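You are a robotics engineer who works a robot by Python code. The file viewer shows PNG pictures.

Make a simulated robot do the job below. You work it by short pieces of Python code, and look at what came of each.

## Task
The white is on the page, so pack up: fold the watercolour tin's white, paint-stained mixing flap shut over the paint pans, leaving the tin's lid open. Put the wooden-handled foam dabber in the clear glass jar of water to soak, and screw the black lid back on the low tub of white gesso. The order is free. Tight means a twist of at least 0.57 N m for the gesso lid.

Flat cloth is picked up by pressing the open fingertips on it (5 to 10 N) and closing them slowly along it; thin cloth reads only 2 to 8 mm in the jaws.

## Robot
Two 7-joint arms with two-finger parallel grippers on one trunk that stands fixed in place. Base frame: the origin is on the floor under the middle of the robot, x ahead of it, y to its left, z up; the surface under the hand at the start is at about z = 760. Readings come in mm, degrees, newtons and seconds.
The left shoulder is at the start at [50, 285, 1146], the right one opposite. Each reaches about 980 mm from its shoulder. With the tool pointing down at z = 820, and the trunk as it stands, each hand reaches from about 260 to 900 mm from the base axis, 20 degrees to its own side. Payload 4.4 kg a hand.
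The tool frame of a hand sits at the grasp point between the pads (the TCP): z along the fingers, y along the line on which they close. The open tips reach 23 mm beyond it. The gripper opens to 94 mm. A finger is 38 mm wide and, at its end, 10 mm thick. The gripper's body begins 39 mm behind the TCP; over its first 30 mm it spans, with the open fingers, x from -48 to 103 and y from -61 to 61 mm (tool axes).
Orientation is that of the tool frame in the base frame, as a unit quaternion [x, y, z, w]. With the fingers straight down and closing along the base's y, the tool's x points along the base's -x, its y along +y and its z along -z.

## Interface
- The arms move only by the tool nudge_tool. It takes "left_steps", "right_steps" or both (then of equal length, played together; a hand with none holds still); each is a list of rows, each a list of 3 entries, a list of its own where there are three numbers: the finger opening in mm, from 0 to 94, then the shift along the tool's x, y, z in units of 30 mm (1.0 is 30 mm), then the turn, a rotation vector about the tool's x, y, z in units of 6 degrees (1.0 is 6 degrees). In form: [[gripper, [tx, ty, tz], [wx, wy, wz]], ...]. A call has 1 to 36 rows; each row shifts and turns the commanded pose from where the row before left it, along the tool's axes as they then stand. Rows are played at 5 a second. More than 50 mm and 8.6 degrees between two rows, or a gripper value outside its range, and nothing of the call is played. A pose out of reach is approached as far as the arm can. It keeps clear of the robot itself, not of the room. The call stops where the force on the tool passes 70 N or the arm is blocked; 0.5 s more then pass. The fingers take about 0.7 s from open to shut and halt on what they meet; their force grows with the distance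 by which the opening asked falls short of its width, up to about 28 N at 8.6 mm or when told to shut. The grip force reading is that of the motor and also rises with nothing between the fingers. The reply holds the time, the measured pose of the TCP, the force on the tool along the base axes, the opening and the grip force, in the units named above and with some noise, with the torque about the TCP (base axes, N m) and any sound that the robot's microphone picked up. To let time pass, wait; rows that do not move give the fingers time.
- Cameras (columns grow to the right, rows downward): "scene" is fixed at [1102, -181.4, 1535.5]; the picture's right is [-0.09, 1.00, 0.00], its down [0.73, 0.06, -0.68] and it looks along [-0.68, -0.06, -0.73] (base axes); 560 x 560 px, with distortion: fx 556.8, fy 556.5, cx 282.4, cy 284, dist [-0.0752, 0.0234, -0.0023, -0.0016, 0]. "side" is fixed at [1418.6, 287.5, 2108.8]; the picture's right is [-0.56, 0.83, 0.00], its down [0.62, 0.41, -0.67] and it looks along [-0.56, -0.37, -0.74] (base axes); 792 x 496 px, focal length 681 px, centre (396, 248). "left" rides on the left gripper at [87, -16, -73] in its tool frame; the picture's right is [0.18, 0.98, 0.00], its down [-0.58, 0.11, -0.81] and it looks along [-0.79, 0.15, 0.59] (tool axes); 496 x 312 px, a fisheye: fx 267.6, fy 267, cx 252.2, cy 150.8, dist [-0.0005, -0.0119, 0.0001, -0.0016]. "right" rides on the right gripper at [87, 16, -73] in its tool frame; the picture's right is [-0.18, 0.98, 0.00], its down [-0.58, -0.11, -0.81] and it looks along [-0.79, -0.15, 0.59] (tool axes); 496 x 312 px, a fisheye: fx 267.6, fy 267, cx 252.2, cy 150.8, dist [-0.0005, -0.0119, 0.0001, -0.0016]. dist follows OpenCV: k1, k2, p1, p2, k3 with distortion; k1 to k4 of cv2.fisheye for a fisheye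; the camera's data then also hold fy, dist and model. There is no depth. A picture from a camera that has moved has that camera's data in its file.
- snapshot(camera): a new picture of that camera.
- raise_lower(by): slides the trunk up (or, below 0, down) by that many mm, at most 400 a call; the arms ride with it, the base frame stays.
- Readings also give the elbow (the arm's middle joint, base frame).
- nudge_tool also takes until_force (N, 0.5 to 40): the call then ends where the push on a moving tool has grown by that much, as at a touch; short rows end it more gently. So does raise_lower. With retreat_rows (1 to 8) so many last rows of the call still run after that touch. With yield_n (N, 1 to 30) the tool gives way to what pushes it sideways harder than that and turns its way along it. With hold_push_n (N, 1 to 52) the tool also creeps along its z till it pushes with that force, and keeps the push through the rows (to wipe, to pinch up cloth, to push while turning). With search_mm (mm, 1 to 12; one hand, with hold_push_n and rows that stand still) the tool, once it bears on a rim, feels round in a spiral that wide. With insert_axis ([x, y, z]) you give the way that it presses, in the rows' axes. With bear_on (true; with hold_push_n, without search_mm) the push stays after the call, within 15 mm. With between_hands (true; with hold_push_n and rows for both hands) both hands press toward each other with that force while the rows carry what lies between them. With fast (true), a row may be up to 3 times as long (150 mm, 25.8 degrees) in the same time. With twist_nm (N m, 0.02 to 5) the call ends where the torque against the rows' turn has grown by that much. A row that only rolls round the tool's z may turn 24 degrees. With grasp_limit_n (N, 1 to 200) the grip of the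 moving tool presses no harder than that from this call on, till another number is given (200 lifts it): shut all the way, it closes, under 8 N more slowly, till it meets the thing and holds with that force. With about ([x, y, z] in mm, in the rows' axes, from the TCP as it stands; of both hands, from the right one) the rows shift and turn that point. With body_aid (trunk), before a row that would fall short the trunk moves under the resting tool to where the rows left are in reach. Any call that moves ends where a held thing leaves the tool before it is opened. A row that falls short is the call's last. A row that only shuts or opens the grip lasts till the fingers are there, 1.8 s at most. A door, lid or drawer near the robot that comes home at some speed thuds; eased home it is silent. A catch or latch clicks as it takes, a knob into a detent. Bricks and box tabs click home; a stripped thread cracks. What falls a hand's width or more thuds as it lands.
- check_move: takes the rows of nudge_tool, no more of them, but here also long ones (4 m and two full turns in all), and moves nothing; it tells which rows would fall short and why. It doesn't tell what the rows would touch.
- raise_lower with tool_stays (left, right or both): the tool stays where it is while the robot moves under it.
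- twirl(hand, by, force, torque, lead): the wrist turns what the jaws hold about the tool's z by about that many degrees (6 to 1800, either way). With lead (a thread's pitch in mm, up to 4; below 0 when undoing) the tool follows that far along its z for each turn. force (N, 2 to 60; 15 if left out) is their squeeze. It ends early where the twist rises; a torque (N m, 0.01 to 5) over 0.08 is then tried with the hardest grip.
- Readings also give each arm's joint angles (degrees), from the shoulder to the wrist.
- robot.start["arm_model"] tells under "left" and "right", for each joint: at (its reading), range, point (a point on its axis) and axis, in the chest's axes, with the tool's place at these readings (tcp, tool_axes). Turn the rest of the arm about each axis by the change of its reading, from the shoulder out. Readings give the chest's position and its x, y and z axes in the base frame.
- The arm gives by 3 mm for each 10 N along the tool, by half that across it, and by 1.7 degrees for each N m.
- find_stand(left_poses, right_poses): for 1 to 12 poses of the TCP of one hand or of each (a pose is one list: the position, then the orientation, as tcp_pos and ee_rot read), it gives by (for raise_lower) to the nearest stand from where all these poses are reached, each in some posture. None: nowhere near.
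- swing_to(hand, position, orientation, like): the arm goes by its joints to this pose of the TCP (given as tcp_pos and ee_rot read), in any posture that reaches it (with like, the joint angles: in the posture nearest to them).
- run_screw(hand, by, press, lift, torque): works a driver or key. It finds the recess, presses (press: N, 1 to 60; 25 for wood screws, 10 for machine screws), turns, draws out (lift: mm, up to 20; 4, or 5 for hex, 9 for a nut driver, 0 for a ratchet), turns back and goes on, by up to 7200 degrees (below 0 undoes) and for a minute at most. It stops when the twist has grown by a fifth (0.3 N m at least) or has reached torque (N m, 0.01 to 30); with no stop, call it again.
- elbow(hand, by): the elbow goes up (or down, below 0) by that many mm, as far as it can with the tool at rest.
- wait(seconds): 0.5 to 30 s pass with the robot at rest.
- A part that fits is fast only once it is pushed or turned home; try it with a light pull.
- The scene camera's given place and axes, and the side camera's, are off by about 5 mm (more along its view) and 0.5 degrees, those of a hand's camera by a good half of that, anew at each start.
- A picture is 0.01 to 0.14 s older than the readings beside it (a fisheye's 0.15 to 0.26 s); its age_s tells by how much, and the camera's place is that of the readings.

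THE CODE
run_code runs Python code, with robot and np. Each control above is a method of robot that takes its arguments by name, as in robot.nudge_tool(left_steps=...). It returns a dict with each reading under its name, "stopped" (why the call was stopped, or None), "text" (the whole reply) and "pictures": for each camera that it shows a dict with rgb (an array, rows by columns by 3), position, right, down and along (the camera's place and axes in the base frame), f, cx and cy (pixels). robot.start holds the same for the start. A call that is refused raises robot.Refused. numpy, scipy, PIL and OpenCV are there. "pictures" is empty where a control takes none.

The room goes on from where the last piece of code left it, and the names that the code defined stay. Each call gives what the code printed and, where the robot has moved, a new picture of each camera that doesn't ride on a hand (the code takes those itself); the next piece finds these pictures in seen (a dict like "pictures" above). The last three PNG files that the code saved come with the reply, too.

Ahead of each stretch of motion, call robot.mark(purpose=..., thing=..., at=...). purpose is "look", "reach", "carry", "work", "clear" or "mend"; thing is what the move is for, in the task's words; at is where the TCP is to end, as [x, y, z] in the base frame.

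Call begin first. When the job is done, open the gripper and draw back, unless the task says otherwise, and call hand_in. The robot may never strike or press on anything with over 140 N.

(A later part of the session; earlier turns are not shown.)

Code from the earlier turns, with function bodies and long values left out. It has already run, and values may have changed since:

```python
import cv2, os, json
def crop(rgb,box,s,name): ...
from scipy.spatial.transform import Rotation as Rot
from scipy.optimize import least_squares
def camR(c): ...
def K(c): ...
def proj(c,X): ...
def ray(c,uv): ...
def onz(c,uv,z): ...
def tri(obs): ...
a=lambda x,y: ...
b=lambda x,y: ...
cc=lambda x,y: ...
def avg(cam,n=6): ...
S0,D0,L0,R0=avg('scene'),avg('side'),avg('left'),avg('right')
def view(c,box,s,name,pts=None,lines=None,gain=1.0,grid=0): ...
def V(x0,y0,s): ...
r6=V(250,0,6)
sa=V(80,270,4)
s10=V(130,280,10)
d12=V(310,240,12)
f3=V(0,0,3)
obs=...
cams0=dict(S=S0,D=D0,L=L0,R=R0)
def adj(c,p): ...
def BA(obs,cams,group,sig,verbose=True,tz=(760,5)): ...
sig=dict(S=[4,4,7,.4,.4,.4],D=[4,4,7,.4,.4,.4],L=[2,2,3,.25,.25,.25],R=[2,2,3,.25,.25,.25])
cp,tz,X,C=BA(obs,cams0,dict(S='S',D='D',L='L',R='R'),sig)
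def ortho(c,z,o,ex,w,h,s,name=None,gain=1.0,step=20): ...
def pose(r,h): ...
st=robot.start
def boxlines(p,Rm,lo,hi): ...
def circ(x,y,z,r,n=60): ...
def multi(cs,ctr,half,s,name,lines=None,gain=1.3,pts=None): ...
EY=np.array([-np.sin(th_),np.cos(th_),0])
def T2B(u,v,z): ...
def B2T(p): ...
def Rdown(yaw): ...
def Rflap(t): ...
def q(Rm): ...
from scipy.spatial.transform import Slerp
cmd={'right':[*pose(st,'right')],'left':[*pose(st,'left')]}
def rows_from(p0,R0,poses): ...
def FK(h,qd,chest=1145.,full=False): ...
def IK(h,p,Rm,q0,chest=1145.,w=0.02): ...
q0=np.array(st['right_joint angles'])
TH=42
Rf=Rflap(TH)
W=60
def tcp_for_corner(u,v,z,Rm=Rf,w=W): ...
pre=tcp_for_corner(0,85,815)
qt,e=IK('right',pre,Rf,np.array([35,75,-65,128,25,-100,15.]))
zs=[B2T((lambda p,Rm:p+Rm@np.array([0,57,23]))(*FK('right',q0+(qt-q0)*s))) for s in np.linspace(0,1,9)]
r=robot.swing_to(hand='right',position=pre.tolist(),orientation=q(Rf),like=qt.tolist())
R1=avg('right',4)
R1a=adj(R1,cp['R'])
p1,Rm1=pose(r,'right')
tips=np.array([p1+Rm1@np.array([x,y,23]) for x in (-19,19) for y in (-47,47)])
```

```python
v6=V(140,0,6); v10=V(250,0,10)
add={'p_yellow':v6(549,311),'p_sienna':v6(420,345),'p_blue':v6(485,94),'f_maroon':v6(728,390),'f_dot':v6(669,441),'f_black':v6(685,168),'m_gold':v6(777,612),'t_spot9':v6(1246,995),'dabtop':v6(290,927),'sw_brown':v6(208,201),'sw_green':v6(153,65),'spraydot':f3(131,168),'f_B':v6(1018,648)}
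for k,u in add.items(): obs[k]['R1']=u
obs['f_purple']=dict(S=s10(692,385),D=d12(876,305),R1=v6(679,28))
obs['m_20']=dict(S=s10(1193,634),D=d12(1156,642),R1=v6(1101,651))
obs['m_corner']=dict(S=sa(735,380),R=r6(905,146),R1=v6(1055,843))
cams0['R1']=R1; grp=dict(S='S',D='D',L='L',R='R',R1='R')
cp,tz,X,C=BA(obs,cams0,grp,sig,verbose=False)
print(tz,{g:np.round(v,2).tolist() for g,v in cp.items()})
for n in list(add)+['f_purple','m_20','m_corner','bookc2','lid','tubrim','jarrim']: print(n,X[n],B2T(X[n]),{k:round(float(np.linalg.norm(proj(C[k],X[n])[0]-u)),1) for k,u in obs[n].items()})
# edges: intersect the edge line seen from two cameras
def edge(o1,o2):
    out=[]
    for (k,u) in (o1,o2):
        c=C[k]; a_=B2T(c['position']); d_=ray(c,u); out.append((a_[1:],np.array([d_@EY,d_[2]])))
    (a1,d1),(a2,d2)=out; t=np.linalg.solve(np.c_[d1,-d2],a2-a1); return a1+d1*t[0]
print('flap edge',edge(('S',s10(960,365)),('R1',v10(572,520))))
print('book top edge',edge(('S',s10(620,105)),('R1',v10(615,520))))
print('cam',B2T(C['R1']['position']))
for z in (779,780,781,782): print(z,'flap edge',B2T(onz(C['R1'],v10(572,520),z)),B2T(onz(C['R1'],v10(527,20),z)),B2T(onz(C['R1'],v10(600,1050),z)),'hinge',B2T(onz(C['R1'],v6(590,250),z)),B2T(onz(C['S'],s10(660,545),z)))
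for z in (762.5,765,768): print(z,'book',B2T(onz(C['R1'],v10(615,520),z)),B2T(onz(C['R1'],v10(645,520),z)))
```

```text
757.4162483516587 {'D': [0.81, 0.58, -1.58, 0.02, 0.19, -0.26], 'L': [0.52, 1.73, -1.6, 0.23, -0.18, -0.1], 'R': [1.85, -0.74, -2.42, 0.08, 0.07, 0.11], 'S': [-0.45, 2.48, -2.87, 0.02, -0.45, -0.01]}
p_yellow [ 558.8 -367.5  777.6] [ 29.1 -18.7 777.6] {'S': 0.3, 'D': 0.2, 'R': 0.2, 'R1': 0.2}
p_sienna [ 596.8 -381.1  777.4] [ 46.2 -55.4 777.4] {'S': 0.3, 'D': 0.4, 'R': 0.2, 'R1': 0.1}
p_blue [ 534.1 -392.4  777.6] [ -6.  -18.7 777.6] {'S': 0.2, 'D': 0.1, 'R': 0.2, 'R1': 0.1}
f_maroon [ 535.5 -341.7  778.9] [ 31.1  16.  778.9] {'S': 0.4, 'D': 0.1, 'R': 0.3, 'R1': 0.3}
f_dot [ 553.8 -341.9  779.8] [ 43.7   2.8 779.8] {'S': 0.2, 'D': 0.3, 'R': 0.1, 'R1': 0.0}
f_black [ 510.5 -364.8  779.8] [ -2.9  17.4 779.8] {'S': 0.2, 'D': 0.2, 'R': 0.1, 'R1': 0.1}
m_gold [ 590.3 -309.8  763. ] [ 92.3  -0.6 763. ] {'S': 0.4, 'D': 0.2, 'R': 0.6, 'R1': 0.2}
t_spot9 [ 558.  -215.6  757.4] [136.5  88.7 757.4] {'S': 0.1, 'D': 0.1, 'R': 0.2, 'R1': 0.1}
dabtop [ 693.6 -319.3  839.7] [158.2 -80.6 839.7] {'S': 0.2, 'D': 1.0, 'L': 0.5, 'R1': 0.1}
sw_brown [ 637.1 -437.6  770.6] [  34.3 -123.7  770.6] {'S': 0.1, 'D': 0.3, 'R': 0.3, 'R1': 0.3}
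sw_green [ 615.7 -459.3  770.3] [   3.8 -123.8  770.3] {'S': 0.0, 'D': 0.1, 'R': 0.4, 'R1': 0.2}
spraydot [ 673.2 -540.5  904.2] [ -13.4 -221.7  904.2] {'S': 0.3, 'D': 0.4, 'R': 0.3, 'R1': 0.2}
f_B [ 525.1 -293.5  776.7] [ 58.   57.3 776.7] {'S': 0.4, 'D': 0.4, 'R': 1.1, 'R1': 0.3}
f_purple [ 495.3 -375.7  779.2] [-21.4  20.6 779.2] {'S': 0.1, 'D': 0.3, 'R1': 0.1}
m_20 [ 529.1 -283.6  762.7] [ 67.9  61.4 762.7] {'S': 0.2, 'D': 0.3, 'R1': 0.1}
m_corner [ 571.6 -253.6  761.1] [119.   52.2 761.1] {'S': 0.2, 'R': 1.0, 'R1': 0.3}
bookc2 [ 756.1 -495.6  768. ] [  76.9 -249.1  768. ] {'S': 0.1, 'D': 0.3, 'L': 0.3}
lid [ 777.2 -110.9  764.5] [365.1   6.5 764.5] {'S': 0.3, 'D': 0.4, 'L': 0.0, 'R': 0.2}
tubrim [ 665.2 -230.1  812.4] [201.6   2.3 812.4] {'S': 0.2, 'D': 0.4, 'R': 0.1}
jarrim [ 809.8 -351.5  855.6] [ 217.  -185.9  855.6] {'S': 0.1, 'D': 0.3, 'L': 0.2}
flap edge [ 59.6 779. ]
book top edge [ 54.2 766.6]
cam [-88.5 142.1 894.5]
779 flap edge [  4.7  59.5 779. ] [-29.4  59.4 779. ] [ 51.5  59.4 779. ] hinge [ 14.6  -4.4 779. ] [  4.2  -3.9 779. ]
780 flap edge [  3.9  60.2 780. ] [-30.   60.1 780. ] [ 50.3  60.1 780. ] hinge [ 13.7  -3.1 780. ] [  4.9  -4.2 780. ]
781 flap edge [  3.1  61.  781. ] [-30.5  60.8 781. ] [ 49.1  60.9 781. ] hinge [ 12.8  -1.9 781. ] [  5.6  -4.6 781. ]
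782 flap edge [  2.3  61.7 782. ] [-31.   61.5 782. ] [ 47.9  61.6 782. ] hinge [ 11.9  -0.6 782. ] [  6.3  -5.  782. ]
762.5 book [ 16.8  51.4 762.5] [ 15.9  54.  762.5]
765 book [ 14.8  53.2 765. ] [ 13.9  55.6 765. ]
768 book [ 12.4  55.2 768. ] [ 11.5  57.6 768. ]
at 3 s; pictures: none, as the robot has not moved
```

```python
from scipy.interpolate import PchipInterpolator
def path(h,wps,g,step=30.,rot=6.5,n=None,ease=0.6):
    """wps: list of (p,R); smooth curve from the commanded pose, eased at both ends. g: number or function of s."""
    p0,R0=cmd[h]; Ps=[np.array(p0,float)]+[np.array(w[0],float) for w in wps]; Rs=[R0]+[w[1] for w in wps]
    d=[max(np.linalg.norm(Ps[i+1]-Ps[i])/step,np.degrees(Rot.from_matrix(Rs[i].T@Rs[i+1]).magnitude())/rot,1e-3) for i in range(len(wps))]
    t=np.r_[0,np.cumsum(d)]; T=t[-1]
    if n is None: n=max(2,int(np.ceil(T*(1+ease*0.5))))
    f=PchipInterpolator(t,np.array(Ps)); sl=Slerp(t,Rot.from_matrix(Rs))
    s=np.linspace(0,1,n+1)[1:]; e=(1-ease)*s+ease*(3*s**2-2*s**3)
    return [(f(min(x*T,T)),sl(min(x*T,T)).as_matrix(),g(x) if callable(g) else g) for x in e]
def show(r,h='right'):
    print('t',r['t'],'stopped',r['stopped'],'pos',r[h+'_tcp_pos'],'F',r[h+'_wrist_force'],'T',r[h+'_torque'],'open',r[h+'_opening'],'ff',r[h+'_finger_force'],'q',r[h+'_joint angles'])
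def play(h,poses,check=True,**kw):
    rows=rows_from(*cmd[h],poses)
    if check:
        t=robot.check_move(**{h+'_steps':rows})['text']
        if 'short' in t: print(t); raise RuntimeError('short')
    r=robot.nudge_tool(**{h+'_steps':rows},**kw); show(r,h)
    cmd[h]=[np.array(poses[-1][0],float),poses[-1][1]] if not r['stopped'] else list(pose(r,h))
    p,Rm=pose(r,h); print('err',p-cmd[h][0],np.round(np.degrees(Rot.from_matrix(Rm@cmd[h][1].T).as_rotvec()),2))
    return r
ps=path('right',[(tcp_for_corner(0,69,779),Rf),(tcp_for_corner(0,63,772.3),Rf),(tcp_for_corner(0,56,771.8),Rf)],W,n=8,ease=0.5)
for p,_,_ in ps: print(B2T(p+Rf@np.array([0,W/2,23])))
print(robot.check_move(right_steps=rows_from(*cmd['right'],ps))['text'])
robot.mark(purpose='reach',thing="the tin's mixing flap",at=ps[-1][0].tolist())
r=play('right',ps,check=False); print(r['text'])
p1,Rm1=pose(r,'right'); print('corner',B2T(p1+Rm1@np.array([0,r['right_opening']/2,23])))
R2=avg('right',4); view(adj(R2,cp['R']),(0,0,496,312),3,'a.png',gain=1.3)
```

```text
[  0.   83.9 810.2]
[  0.   81.9 803.7]
[  0.   78.9 796.3]
[  0.   75.  788.7]
[ -0.   70.7 781.5]
[ -0.   66.1 774.7]
[ -0.   60.9 772. ]
[  0.   56.  771.8]
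every row is in reach
t 4.6 stopped None pos [488.2, -339.7, 809.8] F [-1.3, 0.2, 1.7] T [0.08, 0.08, 0.03] open 60.1 ff 0.0 q [38.6, 54.1, -66.1, 123.8, 15.5, -101.5, 14.5]
err [-1.9  0.8  0.8] [ 0.1  0.  -0.1]
t: 4.6
left_tcp_pos: [590.2, -4.2, 1146.7]
left_ee_rot: [-0.001, 1.0, 0.0, 0.0]
left_wrist_force: [-0.1, 0.8, 1.0]
left_torque: [0.04, 0.0, -0.01]
left_opening: 93.8
left_finger_force: 0.1
left_joint angles: [88.1, 9.6, -64.2, 84.5, 85.3, -115.1, 73.5]
left_elbow: [466.1, 336.5, 1140.5]
right_tcp_pos: [488.2, -339.7, 809.8]
right_ee_rot: [-0.359, 0.862, -0.33, 0.138]
right_wrist_force: [-1.3, 0.2, 1.7]
right_torque: [0.08, 0.08, 0.03]
right_opening: 60.1
right_finger_force: 0.0
right_joint angles: [38.6, 54.1, -66.1, 123.8, 15.5, -101.5, 14.5]
right_elbow: [218.3, -613.0, 946.8]
right joints allow a turn about the tool's z of: [220.0, -230.0]
trunk travel left (down, up): [-225.0, 338.0]
chest position: [1.5, 0.1, 1146.5]
chest axes: [[1.0, 0.0, 0.0003], [0.0, 1.0, -0.0002], [-0.0003, 0.0002, 1.0]]
corner [ -0.8  58.  772.6]
at 5 s; pictures: scene, side, a.png
```

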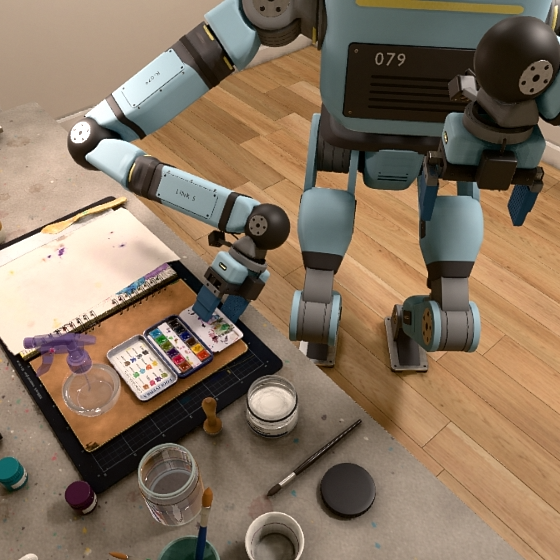

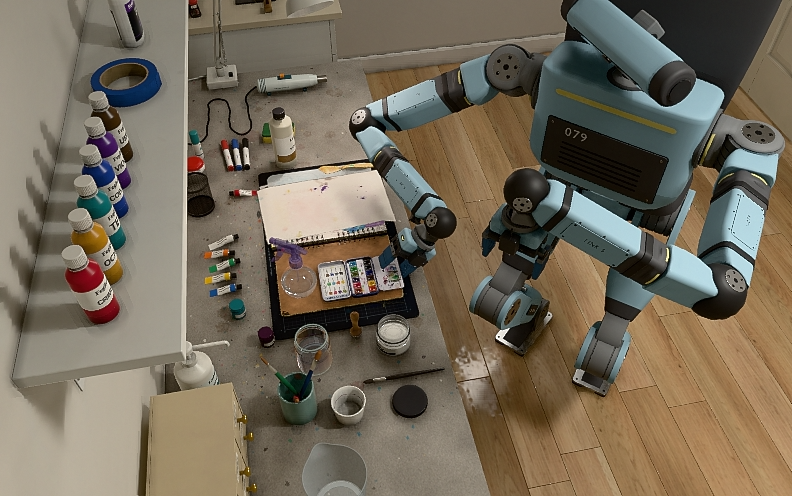

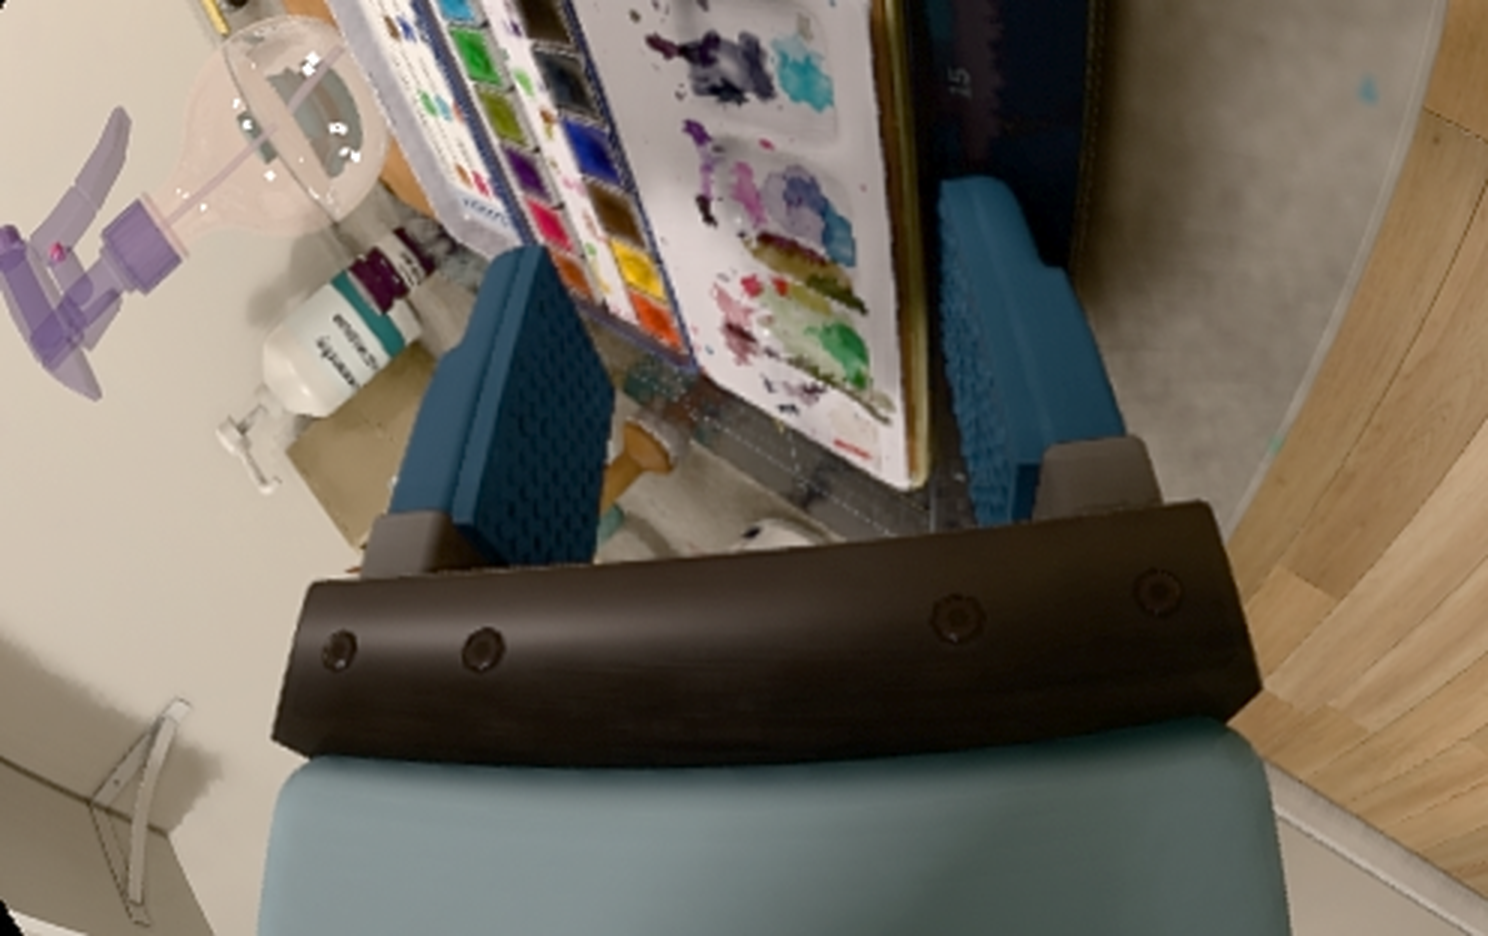

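```python
R2a=adj(R2,cp['R'])
def fing(p,Rm,w,sgn=1):
    return np.array([p+Rm@np.array([x,sgn*y,z]) for x,y,z in [(19,w/2,-20),(19,w/2,23),(-19,w/2,23),(-19,w/2,-20),(-19,w/2,23),(19,w/2,23),(19,w/2+10,23),(19,w/2+10,0)]])
def flapl(phi=0,hv=-4.5,hz=779.5,Lf=64):
    c_,s_=np.cos(np.radians(phi)),np.sin(np.radians(phi))
    cs=[T2B(-56,hv,hz),T2B(-56,hv+Lf*c_,hz+Lf*s_),T2B(58,hv+Lf*c_,hz+Lf*s_),T2B(58,hv,hz),T2B(-56,hv,hz)]
    return np.concatenate([np.linspace(cs[i],cs[i+1],12) for i in range(4)])
view(R2a,(180,0,400,190),6,'a.png',gain=1.4,lines=[flapl(),fing(p1,Rm1,60),fing(p1,Rm1,60,-1)],pts=[X[k] for k in ['p_yellow','p_sienna','p_blue','f_maroon','f_dot','f_black','f_purple','m_gold','t_spot9','sw_brown','sw_green']])
print(B2T(R2a['position']))
Sn=avg('scene',3); view(adj(Sn,cp['S']),(130,270,270,410),8,'b.png',lines=[flapl(),fing(p1,Rm1,60)])
```

```text
[-90.6 114.6 852. ]
at 5 s; pictures: a.png, b.png
```

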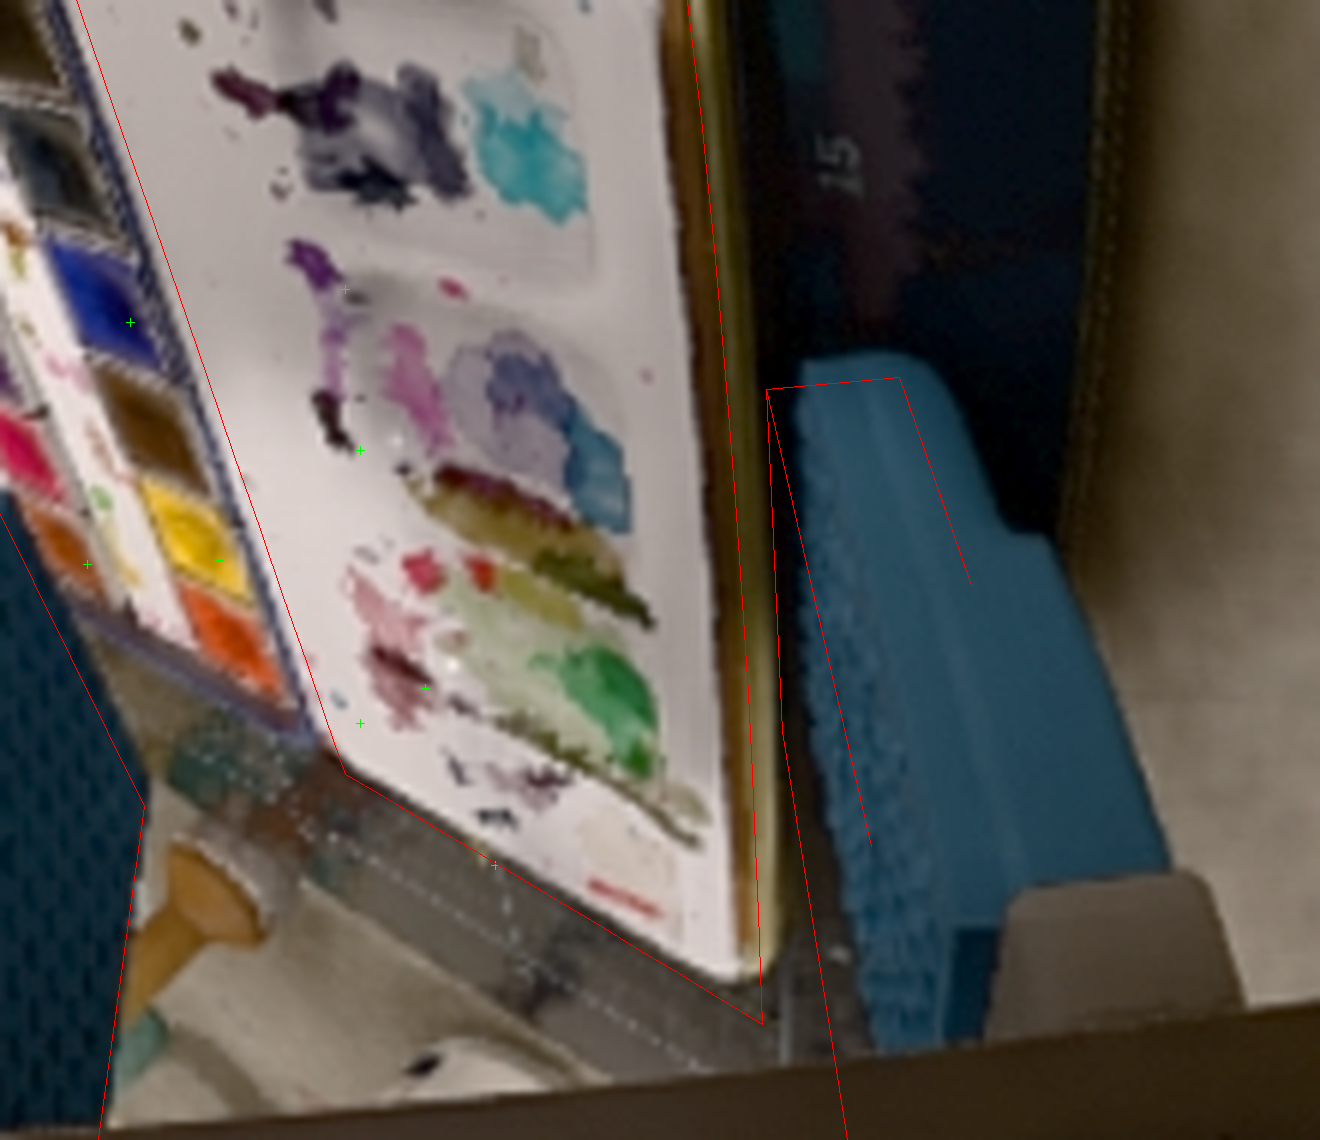

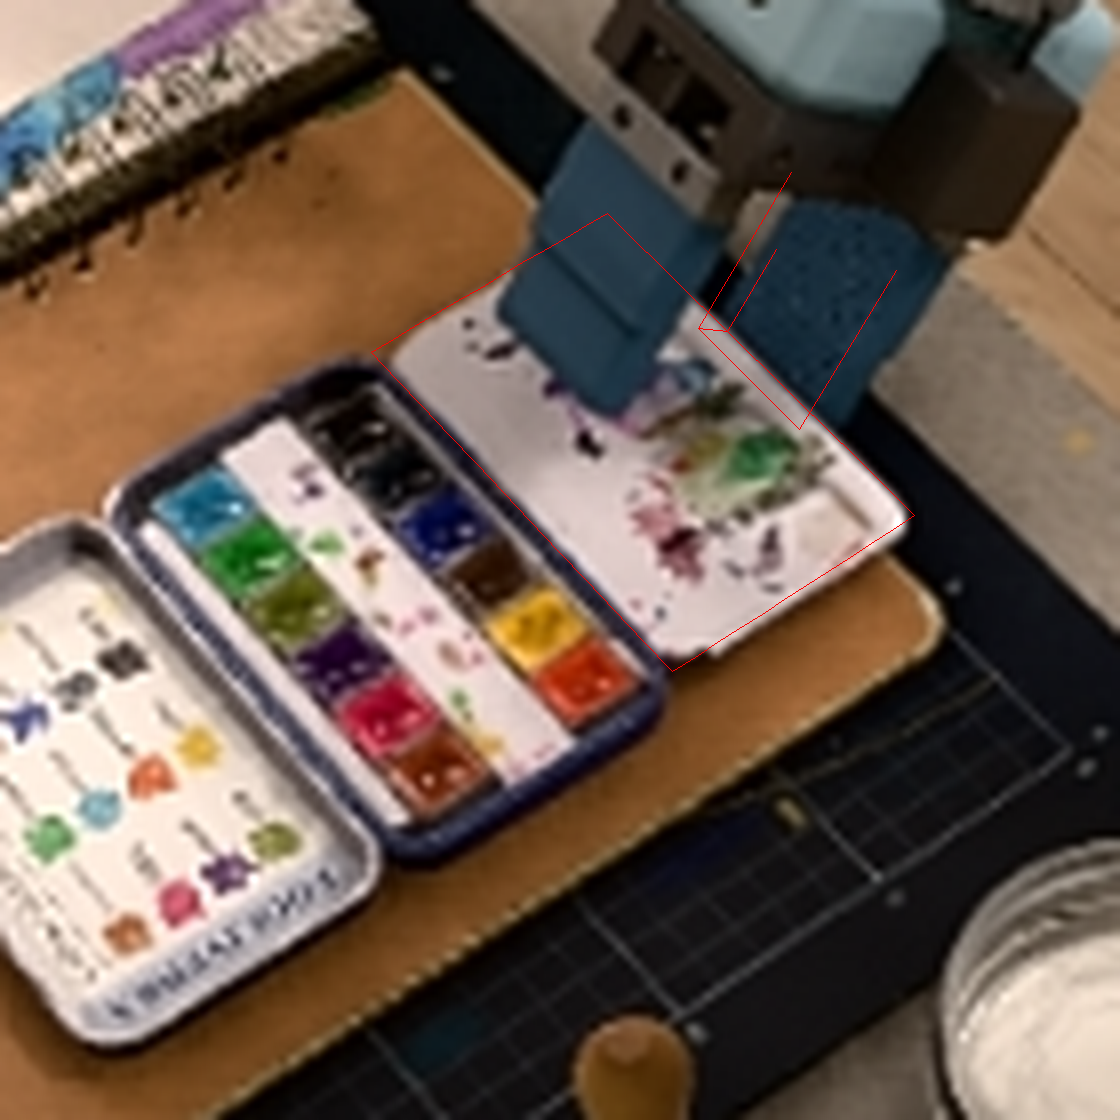

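```python
def shift(A,B,box):
    a_=cv2.cvtColor(A['rgb'],cv2.COLOR_RGB2GRAY).astype(np.float32); b_=cv2.cvtColor(B['rgb'],cv2.COLOR_RGB2GRAY).astype(np.float32)
    x0,y0,x1,y1=box; Wm=np.array([[1,0,x0],[0,1,y0]],np.float32)
    cc_,Wm=cv2.findTransformECC(a_[y0:y1,x0:x1],b_,Wm,cv2.MOTION_TRANSLATION,(3,100,1e-5),None,1)
    return np.round(Wm[:,2]-[x0,y0],2).tolist(),round(cc_,3)
for n,bx in {'pans':(150,325,205,372),'lid':(115,350,165,395),'bookcorner':(75,430,105,456),'mat':(215,360,270,385),'flap':(205,332,235,350)}.items(): print(n,shift(S0,Sn,bx))
r2=robot.wait(seconds=0.6); show(r2)
p1,Rm1=pose(r2,'right'); print('corner',B2T(p1+Rm1@np.array([0,r2['right_opening']/2,23])))
print({k:v for k,v in R2.items() if k!='rgb'})
for c_,rr in ((R0,st),(R1,None),(R2,r2)):
    if rr is None: continue
    p_,M_=pose(rr,'right'); print(M_.T@(c_['position']-p_), np.round(camR(c_)@M_,3).tolist())
```

```text
pans ([0.06, 0.01], 0.979)
lid ([-0.0, -0.01], 0.999)
bookcorner ([0.0, -0.0], 1.0)
mat ([0.03, 0.02], 0.992)
flap ([0.02, -0.06], 0.984)
t 5.2 stopped None pos [488.3, -339.8, 809.8] F [-1.5, 2.0, 1.8] T [0.1, 0.12, 0.02] open 60.1 ff 0.1 q [38.6, 54.1, -66.1, 123.7, 15.5, -101.6, 14.5]
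corner [ -0.8  57.8 772.6]
{'position': array([ 382.8, -358.9,  852.9]), 'right': array([-0.4,  0.6, -0.7]), 'down': array([0.1, 0.7, 0.7]), 'along': array([ 0.9,  0.2, -0.3]), 'f': 267.6, 'cx': 252.2, 'cy': 150.8, 'fy': 267.0, 'dist': array([-0., -0.,  0., -0.]), 'model': 'fisheye', 'age_s': 0.178}
[ 88.6  16.9 -73.8] [[-0.187, 0.982, 0.0], [-0.584, -0.111, -0.804], [-0.79, -0.15, 0.594]]
[ 87.8  16.9 -73.2] [[-0.183, 0.983, 0.003], [-0.584, -0.106, -0.805], [-0.791, -0.149, 0.593]]
at 5 s; pictures: scene, side
```

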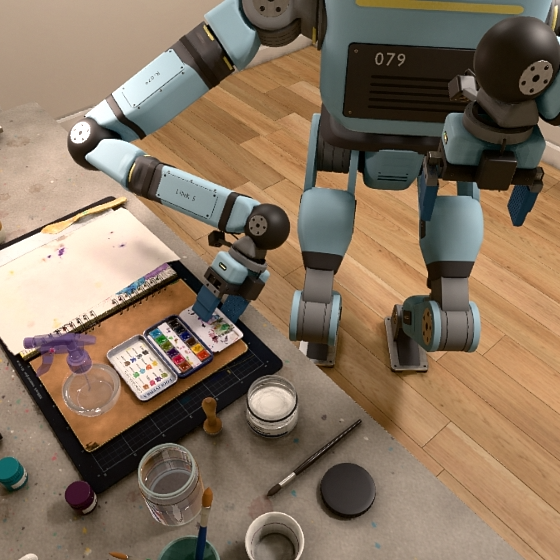

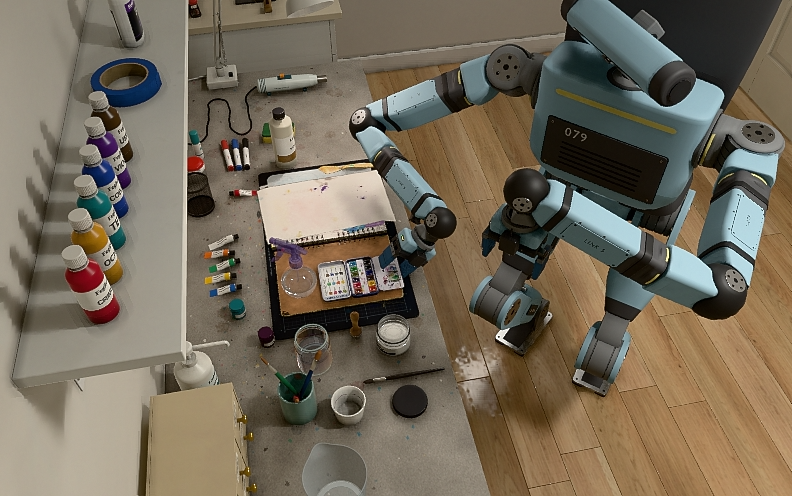

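```python
w6=V(180,0,6)
add2={'p_yellow':w6(192,535),'p_blue':w6(100,297),'f_maroon':w6(398,664),'f_dot':w6(339,699),'f_black':w6(333,418),'f_purple':w6(311,263),'m_gold':w6(483,856),'t_spot9':f3(1276,446),'sw_green':f3(429,101),'spraydot':f3(58,251),'m_20':w6(838,953)}
for k,u in add2.items(): obs[k]['R2']=u
obs['f_red']=dict(R1=v6(794,35),R2=w6(453,288)); obs['f_sp']=dict(R1=v6(946,84),R2=w6(647,376)); obs['f_red2']=dict(R1=v6(804,292),R2=w6(482,573))
obs['m_15']=dict(S=s10(701,141),D=d12(1014,113),R2=w6(838,168))
cams0['R2']=R2; grp['R2']='R'
# nominal camera in the tool frame
Rc=np.array([[-0.184,0.983,0],[-0.583,-0.109,-0.805],[-0.791,-0.148,0.593]]); Rc=Rot.from_matrix(Rc).as_matrix()
camT=dict(R2); camT.update(position=np.array([88.2,16.7,-73.5]),right=Rc[0],down=Rc[1],along=Rc[2])
fobs=[((1,-1,47.1),v6(66,531)),((-1,-1,47.1),v6(226,812)),((1,1,47.1),v6(1257,348)),((1,1,30),w6(803,362)),((-1,-1,30),w6(148,790)),((1,-1,30),f3(543,246))]
def BA2(obs,cams,group,sig,verbose=False):
    names=list(obs); gs=sorted(set(group.values())); ck=[k for k in cams if group[k]=='R']
    X0=np.array([tri([(cams[k],u) for k,u in obs[n].items()])[0] for n in names]); a0=6*len(gs); a1=a0+4; a2=a1+6*len(ck)
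    def cam(x,k):
        c=adj(cams[k],x[6*gs.index(group[k]):][:6])
        return adj(c,x[a1+6*ck.index(k):][:6]) if k in ck else c
    def res(x):
        X=x[a2:].reshape(-1,3); z=x[a0]; out=[]
        for k in cams:
            idx=[i for i,n in enumerate(names) if k in obs[n]]
            if idx: out.append(((proj(cam(x,k),X[idx])-np.array([obs[names[i]][k] for i in idx]))/0.35).ravel())
        for i,g in enumerate(gs): out.append(x[6*i:6*i+6]/np.array(sig[g]))
        out.append(x[a1:a2]/np.tile([.6,.6,.6,.12,.12,.12],len(ck)))
        ct=adj(camT,x[6*gs.index('R'):][:6]); hw,ln,dy=x[a0+1:a1]
        for (sx,sy,y),u in fobs: out.append((proj(ct,[sx*hw,sy*(y+dy),ln])[0]-u)/0.6)
        out.append([(hw-19)/.5,(ln-23)/.5,dy/.5,(z-760)/5]); out.append([(X[i,2]-z)/0.3 for i,n in enumerate(names) if n.startswith('t_')])
        return np.concatenate(out)
    s=least_squares(res,np.r_[np.zeros(a0),760,19,23,0,np.zeros(6*len(ck)),X0.ravel()],loss='soft_l1',f_scale=2.)
    x=s.x; cp={g:x[6*i:6*i+6] for i,g in enumerate(gs)}
    print('cost',s.cost,'table,halfwidth,len,dy',x[a0:a1],{g:np.round(v,2).tolist() for g,v in cp.items()},np.round(x[a1:a2].reshape(-1,6),2).tolist())
    ct=adj(camT,cp['R']); print('finger res',[np.round(proj(ct,[sx*x[a0+1],sy*(y+x[a0+3]),x[a0+2]])[0]-u,1).tolist() for (sx,sy,y),u in fobs])
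    return cp,x[a0],dict(zip(names,x[a2:].reshape(-1,3))),{k:cam(x,k) for k in cams}
cp,tz,X,C=BA2(obs,cams0,grp,sig)
for n in list(add2)+['f_red','f_sp','f_red2','m_15','m_corner','bookc2','lid','tubrim','jarrim','dabtop']: print(n,X[n],B2T(X[n]),{k:round(float(np.linalg.norm(proj(C[k],X[n])[0]-u)),1) for k,u in obs[n].items()})
print('flap edge',edge(('S',s10(960,365)),('R2',w6(700,400))),edge(('S',s10(960,365)),('R1',v10(572,520))))
print('book top edge',edge(('S',s10(620,105)),('R2',w6(730,400))))
```

```text
cost 1021.2337809144901 table,halfwidth,len,dy [758.4  18.8  23.1   1. ] {'D': [-0.81, 0.68, -2.15, -0.03, 0.19, -0.27], 'L': [-0.65, 2.23, -1.85, 0.24, -0.12, -0.06], 'R': [-0.04, 0.99, -1.95, 0.04, -0.0, -0.0], 'S': [-2.02, 3.58, -4.32, -0.1, -0.44, -0.03]} [[0.29, -0.06, 0.22, 0.03, 0.03, 0.17], [-1.44, -0.83, -0.52, -0.21, -0.08, 0.03], [1.43, 0.64, 0.11, 0.17, 0.02, -0.12]]
finger res [[-0.8, -0.2], [0.4, -0.1], [0.5, 0.2], [-0.7, 1.0], [0.4, -0.2], [-0.1, -0.5]]
p_yellow [ 559.3 -369.6  779.6] [ 28.  -20.6 779.6] {'S': 0.2, 'D': 0.1, 'R': 0.3, 'R1': 0.6, 'R2': 0.6}
p_blue [ 534.7 -394.4  779.8] [ -7.  -20.5 779.8] {'S': 0.3, 'D': 0.3, 'R': 0.3, 'R1': 0.3, 'R2': 0.5}
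f_maroon [ 536.2 -343.6  781.1] [ 30.2  14.2 781.1] {'S': 0.6, 'D': 0.3, 'R': 0.3, 'R1': 0.3, 'R2': 0.3}
f_dot [ 554.4 -343.8  781.6] [ 42.9   1.1 781.6] {'S': 0.1, 'D': 0.3, 'R': 0.1, 'R1': 0.1, 'R2': 0.0}
f_black [ 511.2 -366.7  781.7] [ -3.8  15.6 781.7] {'S': 0.0, 'D': 0.1, 'R': 0.1, 'R1': 0.3, 'R2': 0.2}
f_purple [ 496.  -377.3  781.6] [-22.   19.  781.6] {'S': 0.0, 'D': 0.2, 'R1': 0.3, 'R2': 0.2}
m_gold [ 590.8 -311.1  765. ] [ 91.7  -1.8 765. ] {'S': 0.6, 'D': 0.1, 'R': 0.7, 'R1': 0.5, 'R2': 1.4}
t_spot9 [ 558.1 -217.4  758.1] [135.3  87.4 758.1] {'S': 0.1, 'D': 0.1, 'R': 0.1, 'R1': 1.4, 'R2': 99.6}
sw_green [ 616.2 -460.9  771.8] [   3.  -125.2  771.8] {'S': 0.2, 'D': 0.2, 'R': 0.4, 'R1': 0.2, 'R2': 0.4}
spraydot [ 673.7 -542.2  905.2] [ -14.2 -223.3  905.2] {'S': 0.3, 'D': 0.3, 'R': 0.1, 'R1': 0.3, 'R2': 0.3}
m_20 [ 530.  -285.4  764.9] [ 67.2  59.5 764.9] {'S': 0.2, 'D': 0.4, 'R1': 0.3, 'R2': 0.3}
f_red [ 483.1 -367.   781.6] [-23.8  35.4 781.6] {'R1': 0.0, 'R2': 0.0}
f_sp [ 471.2 -352.7  782. ] [-22.   53.9 782. ] {'R1': 0.1, 'R2': 0.0}
f_red2 [ 513.  -346.7  779.3] [ 11.7  28.5 779.3] {'R1': 0.0, 'R2': 0.0}
m_15 [ 440.2 -356.4  787. ] [-46.4  73.4 787. ] {'S': 15.8, 'D': 8.6, 'R2': 0.2}
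m_corner [ 572.2 -255.5  762.9] [118.1  50.5 762.9] {'S': 0.3, 'R': 0.8, 'R1': 0.3}
bookc2 [ 756.4 -497.4  769.2] [  75.8 -250.5  769.2] {'S': 0.1, 'D': 0.3, 'L': 0.3}
lid [ 777.5 -112.7  765.5] [364.1   5.  765.5] {'S': 0.3, 'D': 0.4, 'L': 0.1, 'R': 0.1}
tubrim [ 665.6 -231.8  813.6] [200.7   0.8 813.6] {'S': 0.2, 'D': 0.4, 'R': 0.1}
jarrim [ 810.2 -353.3  856.5] [ 216.1 -187.4  856.5] {'S': 0.1, 'D': 0.3, 'L': 0.2}
dabtop [ 693.9 -321.2  840.9] [157.  -82.2 840.9] {'S': 0.3, 'D': 1.0, 'L': 0.6, 'R1': 0.2}
flap edge [ 57.8 781.3] [ 57.9 781.3]
book top edge [ 52.1 770.1]
at 5 s; pictures: none, as the robot has not moved
```

```python
del obs['m_15']; del obs['t_spot9']['R2']
cp,tz,X,C=BA2(obs,cams0,grp,sig)
print('flap edge',edge(('S',s10(960,365)),('R2',w6(700,400))), 'hinge',B2T(onz(C['R2'],w6(205,430),781.5)))
HV,HZ=-6.2,781.5
def tc(v,z): return tcp_for_corner(0,v-0.7,z+0.7)
def arcpt(phi,rad=47,off=2.):
    c_,s_=np.cos(np.radians(phi)),np.sin(np.radians(phi)); return HV+rad*c_+off*s_,HZ+rad*s_-off*c_
pts_=[(55,774.3),(52,775.6),(50.5,780),(48.5,786.6),(45.5,792.5),(42,798.3),(37.5,804.5),(34,808.5)]
ps=[(tc(*p),Rf,W) for p in pts_]
robot.mark(purpose='work',thing="fold the tin's mixing flap shut",at=ps[-1][0].tolist())
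r=play('right',ps)
p1,Rm1=pose(r,'right'); print('corner',B2T(p1+Rm1@np.array([0,31,23])))
R3=avg('right',3); view(adj(R3,cp['R']),(0,0,496,312),3,'a.png',gain=1.3,lines=[flapl(36,HV,HZ)])
Sn=avg('scene',3); view(adj(Sn,cp['S']),(110,270,270,410),7,'b.png')
print(shift(S0,Sn,(115,350,165,395)))
```

```text
cost 71.46041728303587 table,halfwidth,len,dy [759.   18.8  23.1   0.9] {'D': [0.06, 0.27, -0.53, -0.01, 0.24, -0.22], 'L': [-0.89, 1.92, -1.65, 0.28, -0.13, -0.02], 'R': [0.04, 1.14, -1.63, -0.04, 0.02, 0.06], 'S': [-1.67, 2.27, -3.47, -0.0, -0.39, 0.03]} [[0.13, 0.01, 0.2, 0.11, -0.01, 0.09], [-1.2, -0.97, -0.52, -0.15, -0.03, -0.01], [1.67, 0.89, 0.21, 0.03, 0.01, 0.01]]
finger res [[-0.8, -0.3], [0.4, -0.1], [0.5, 0.2], [-0.8, 1.1], [0.4, -0.2], [-0.0, -0.6]]
flap edge [ 57.5 780.7] hinge [  5.3  -6.5 781.5]
t 7.3 stopped None pos [506.2, -356.9, 847.1] F [0.7, -0.7, 0.0] T [-0.01, -0.02, 0.01] open 60.1 ff 0.1 q [41.5, 55.9, -62.9, 124.2, 19.5, -102.1, 11.1]
err [-0.  -0.5  0.7] [-0.1 -0.1 -0.1]
corner [ -0.4  33.6 809.2]
([-1.28, 1.01], 0.961)
at 7 s; pictures: scene, side, a.png, b.png
```

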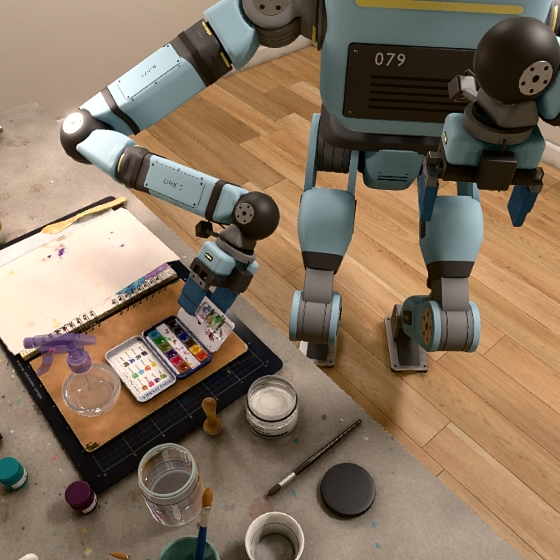

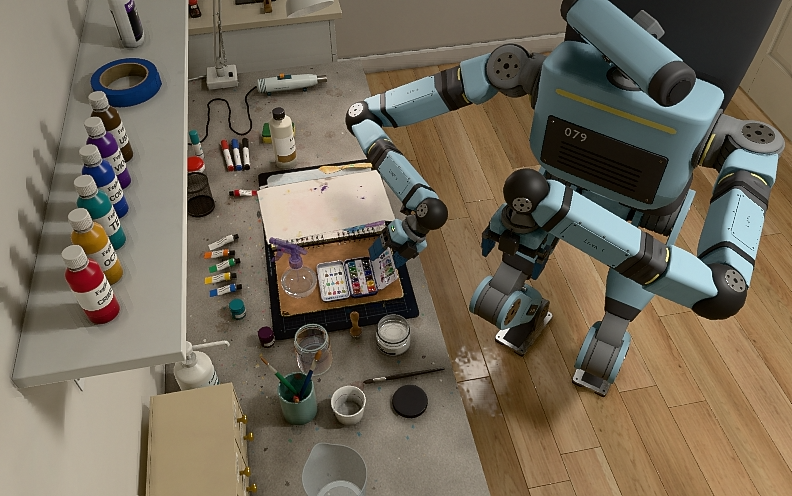

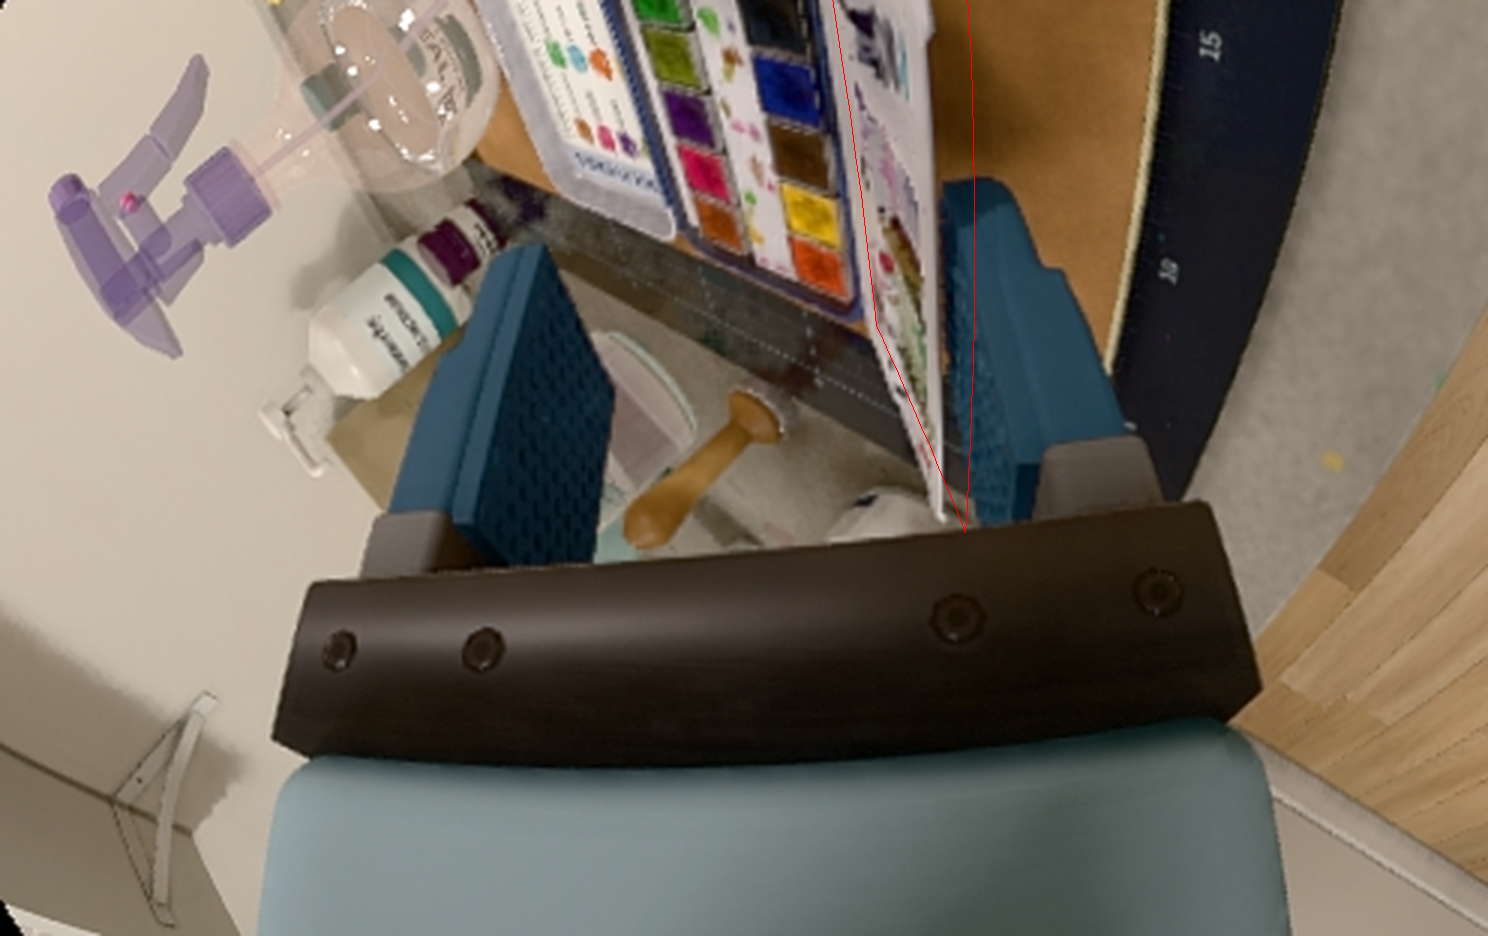

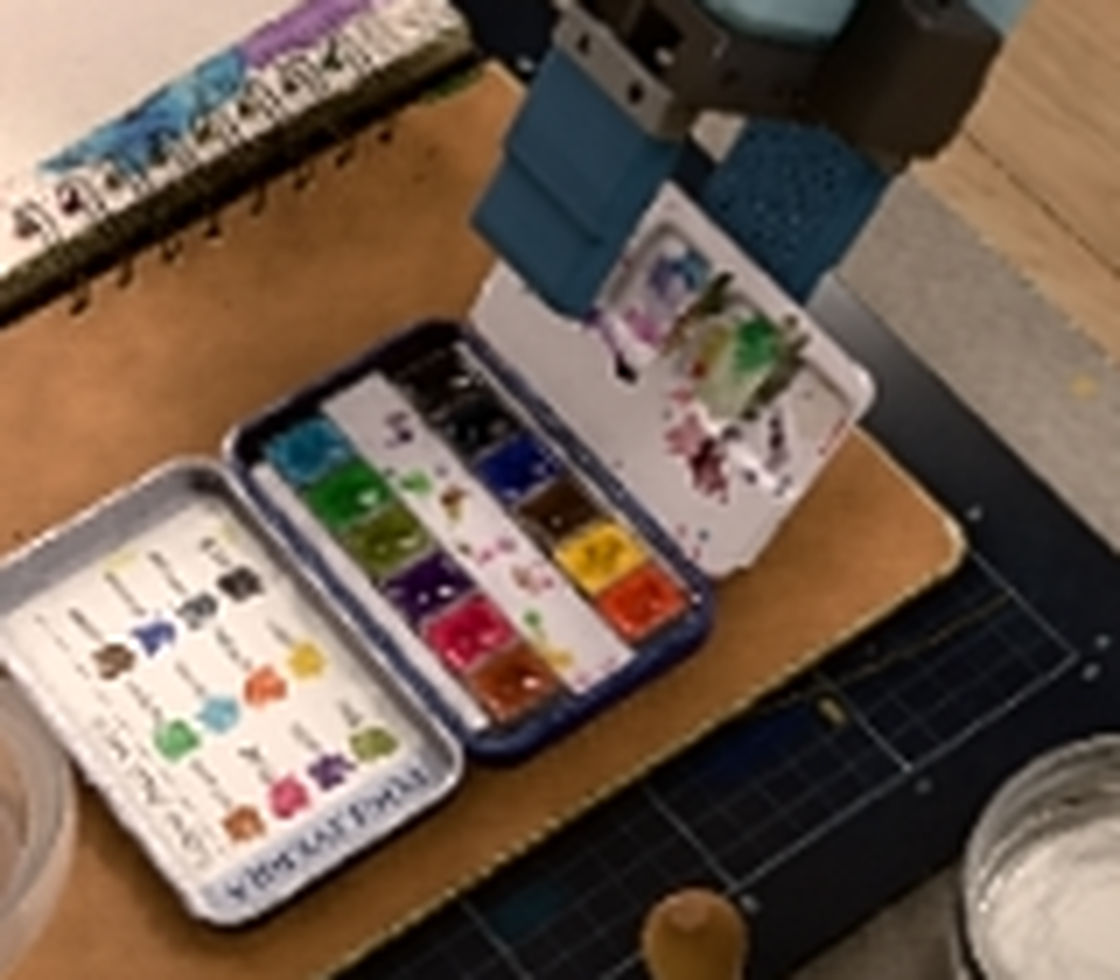

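```python
HV,HZ=-9.0,781.3
angs=[39,47,56,66,76,86,96,106,116,126,135,143,148]
ps=[(tc(*arcpt(a_,51.3,0)),Rf,W) for a_ in angs]
robot.mark(purpose='work',thing="fold the tin's mixing flap shut",at=ps[-1][0].tolist())
r=play('right',ps); print([l for l in r['text'].split('\n') if 'sound' in l or 'heard' in l])
p1,Rm1=pose(r,'right'); print('corner',B2T(p1+Rm1@np.array([0,31,23])))
R4=avg('right',3); view(adj(R4,cp['R']),(0,0,496,312),3,'a.png',gain=1.3,lines=[flapl(180,HV,HZ)])
Sn=avg('scene',3); view(adj(Sn,cp['S']),(100,270,260,410),7,'b.png')
```

```text
t 10.1 stopped None pos [568.6, -417.8, 847.0] F [-0.2, 0.2, 0.0] T [0.0, 0.0, 0.01] open 60.1 ff 0.0 q [44.2, 58.6, -61.0, 114.1, 23.1, -92.1, 4.5]
err [ 0.9 -0.5  0.6] [ 0.  -0.1 -0.2]
[]
corner [  0.3 -53.5 809.2]
at 10 s; pictures: scene, side, a.png, b.png
```

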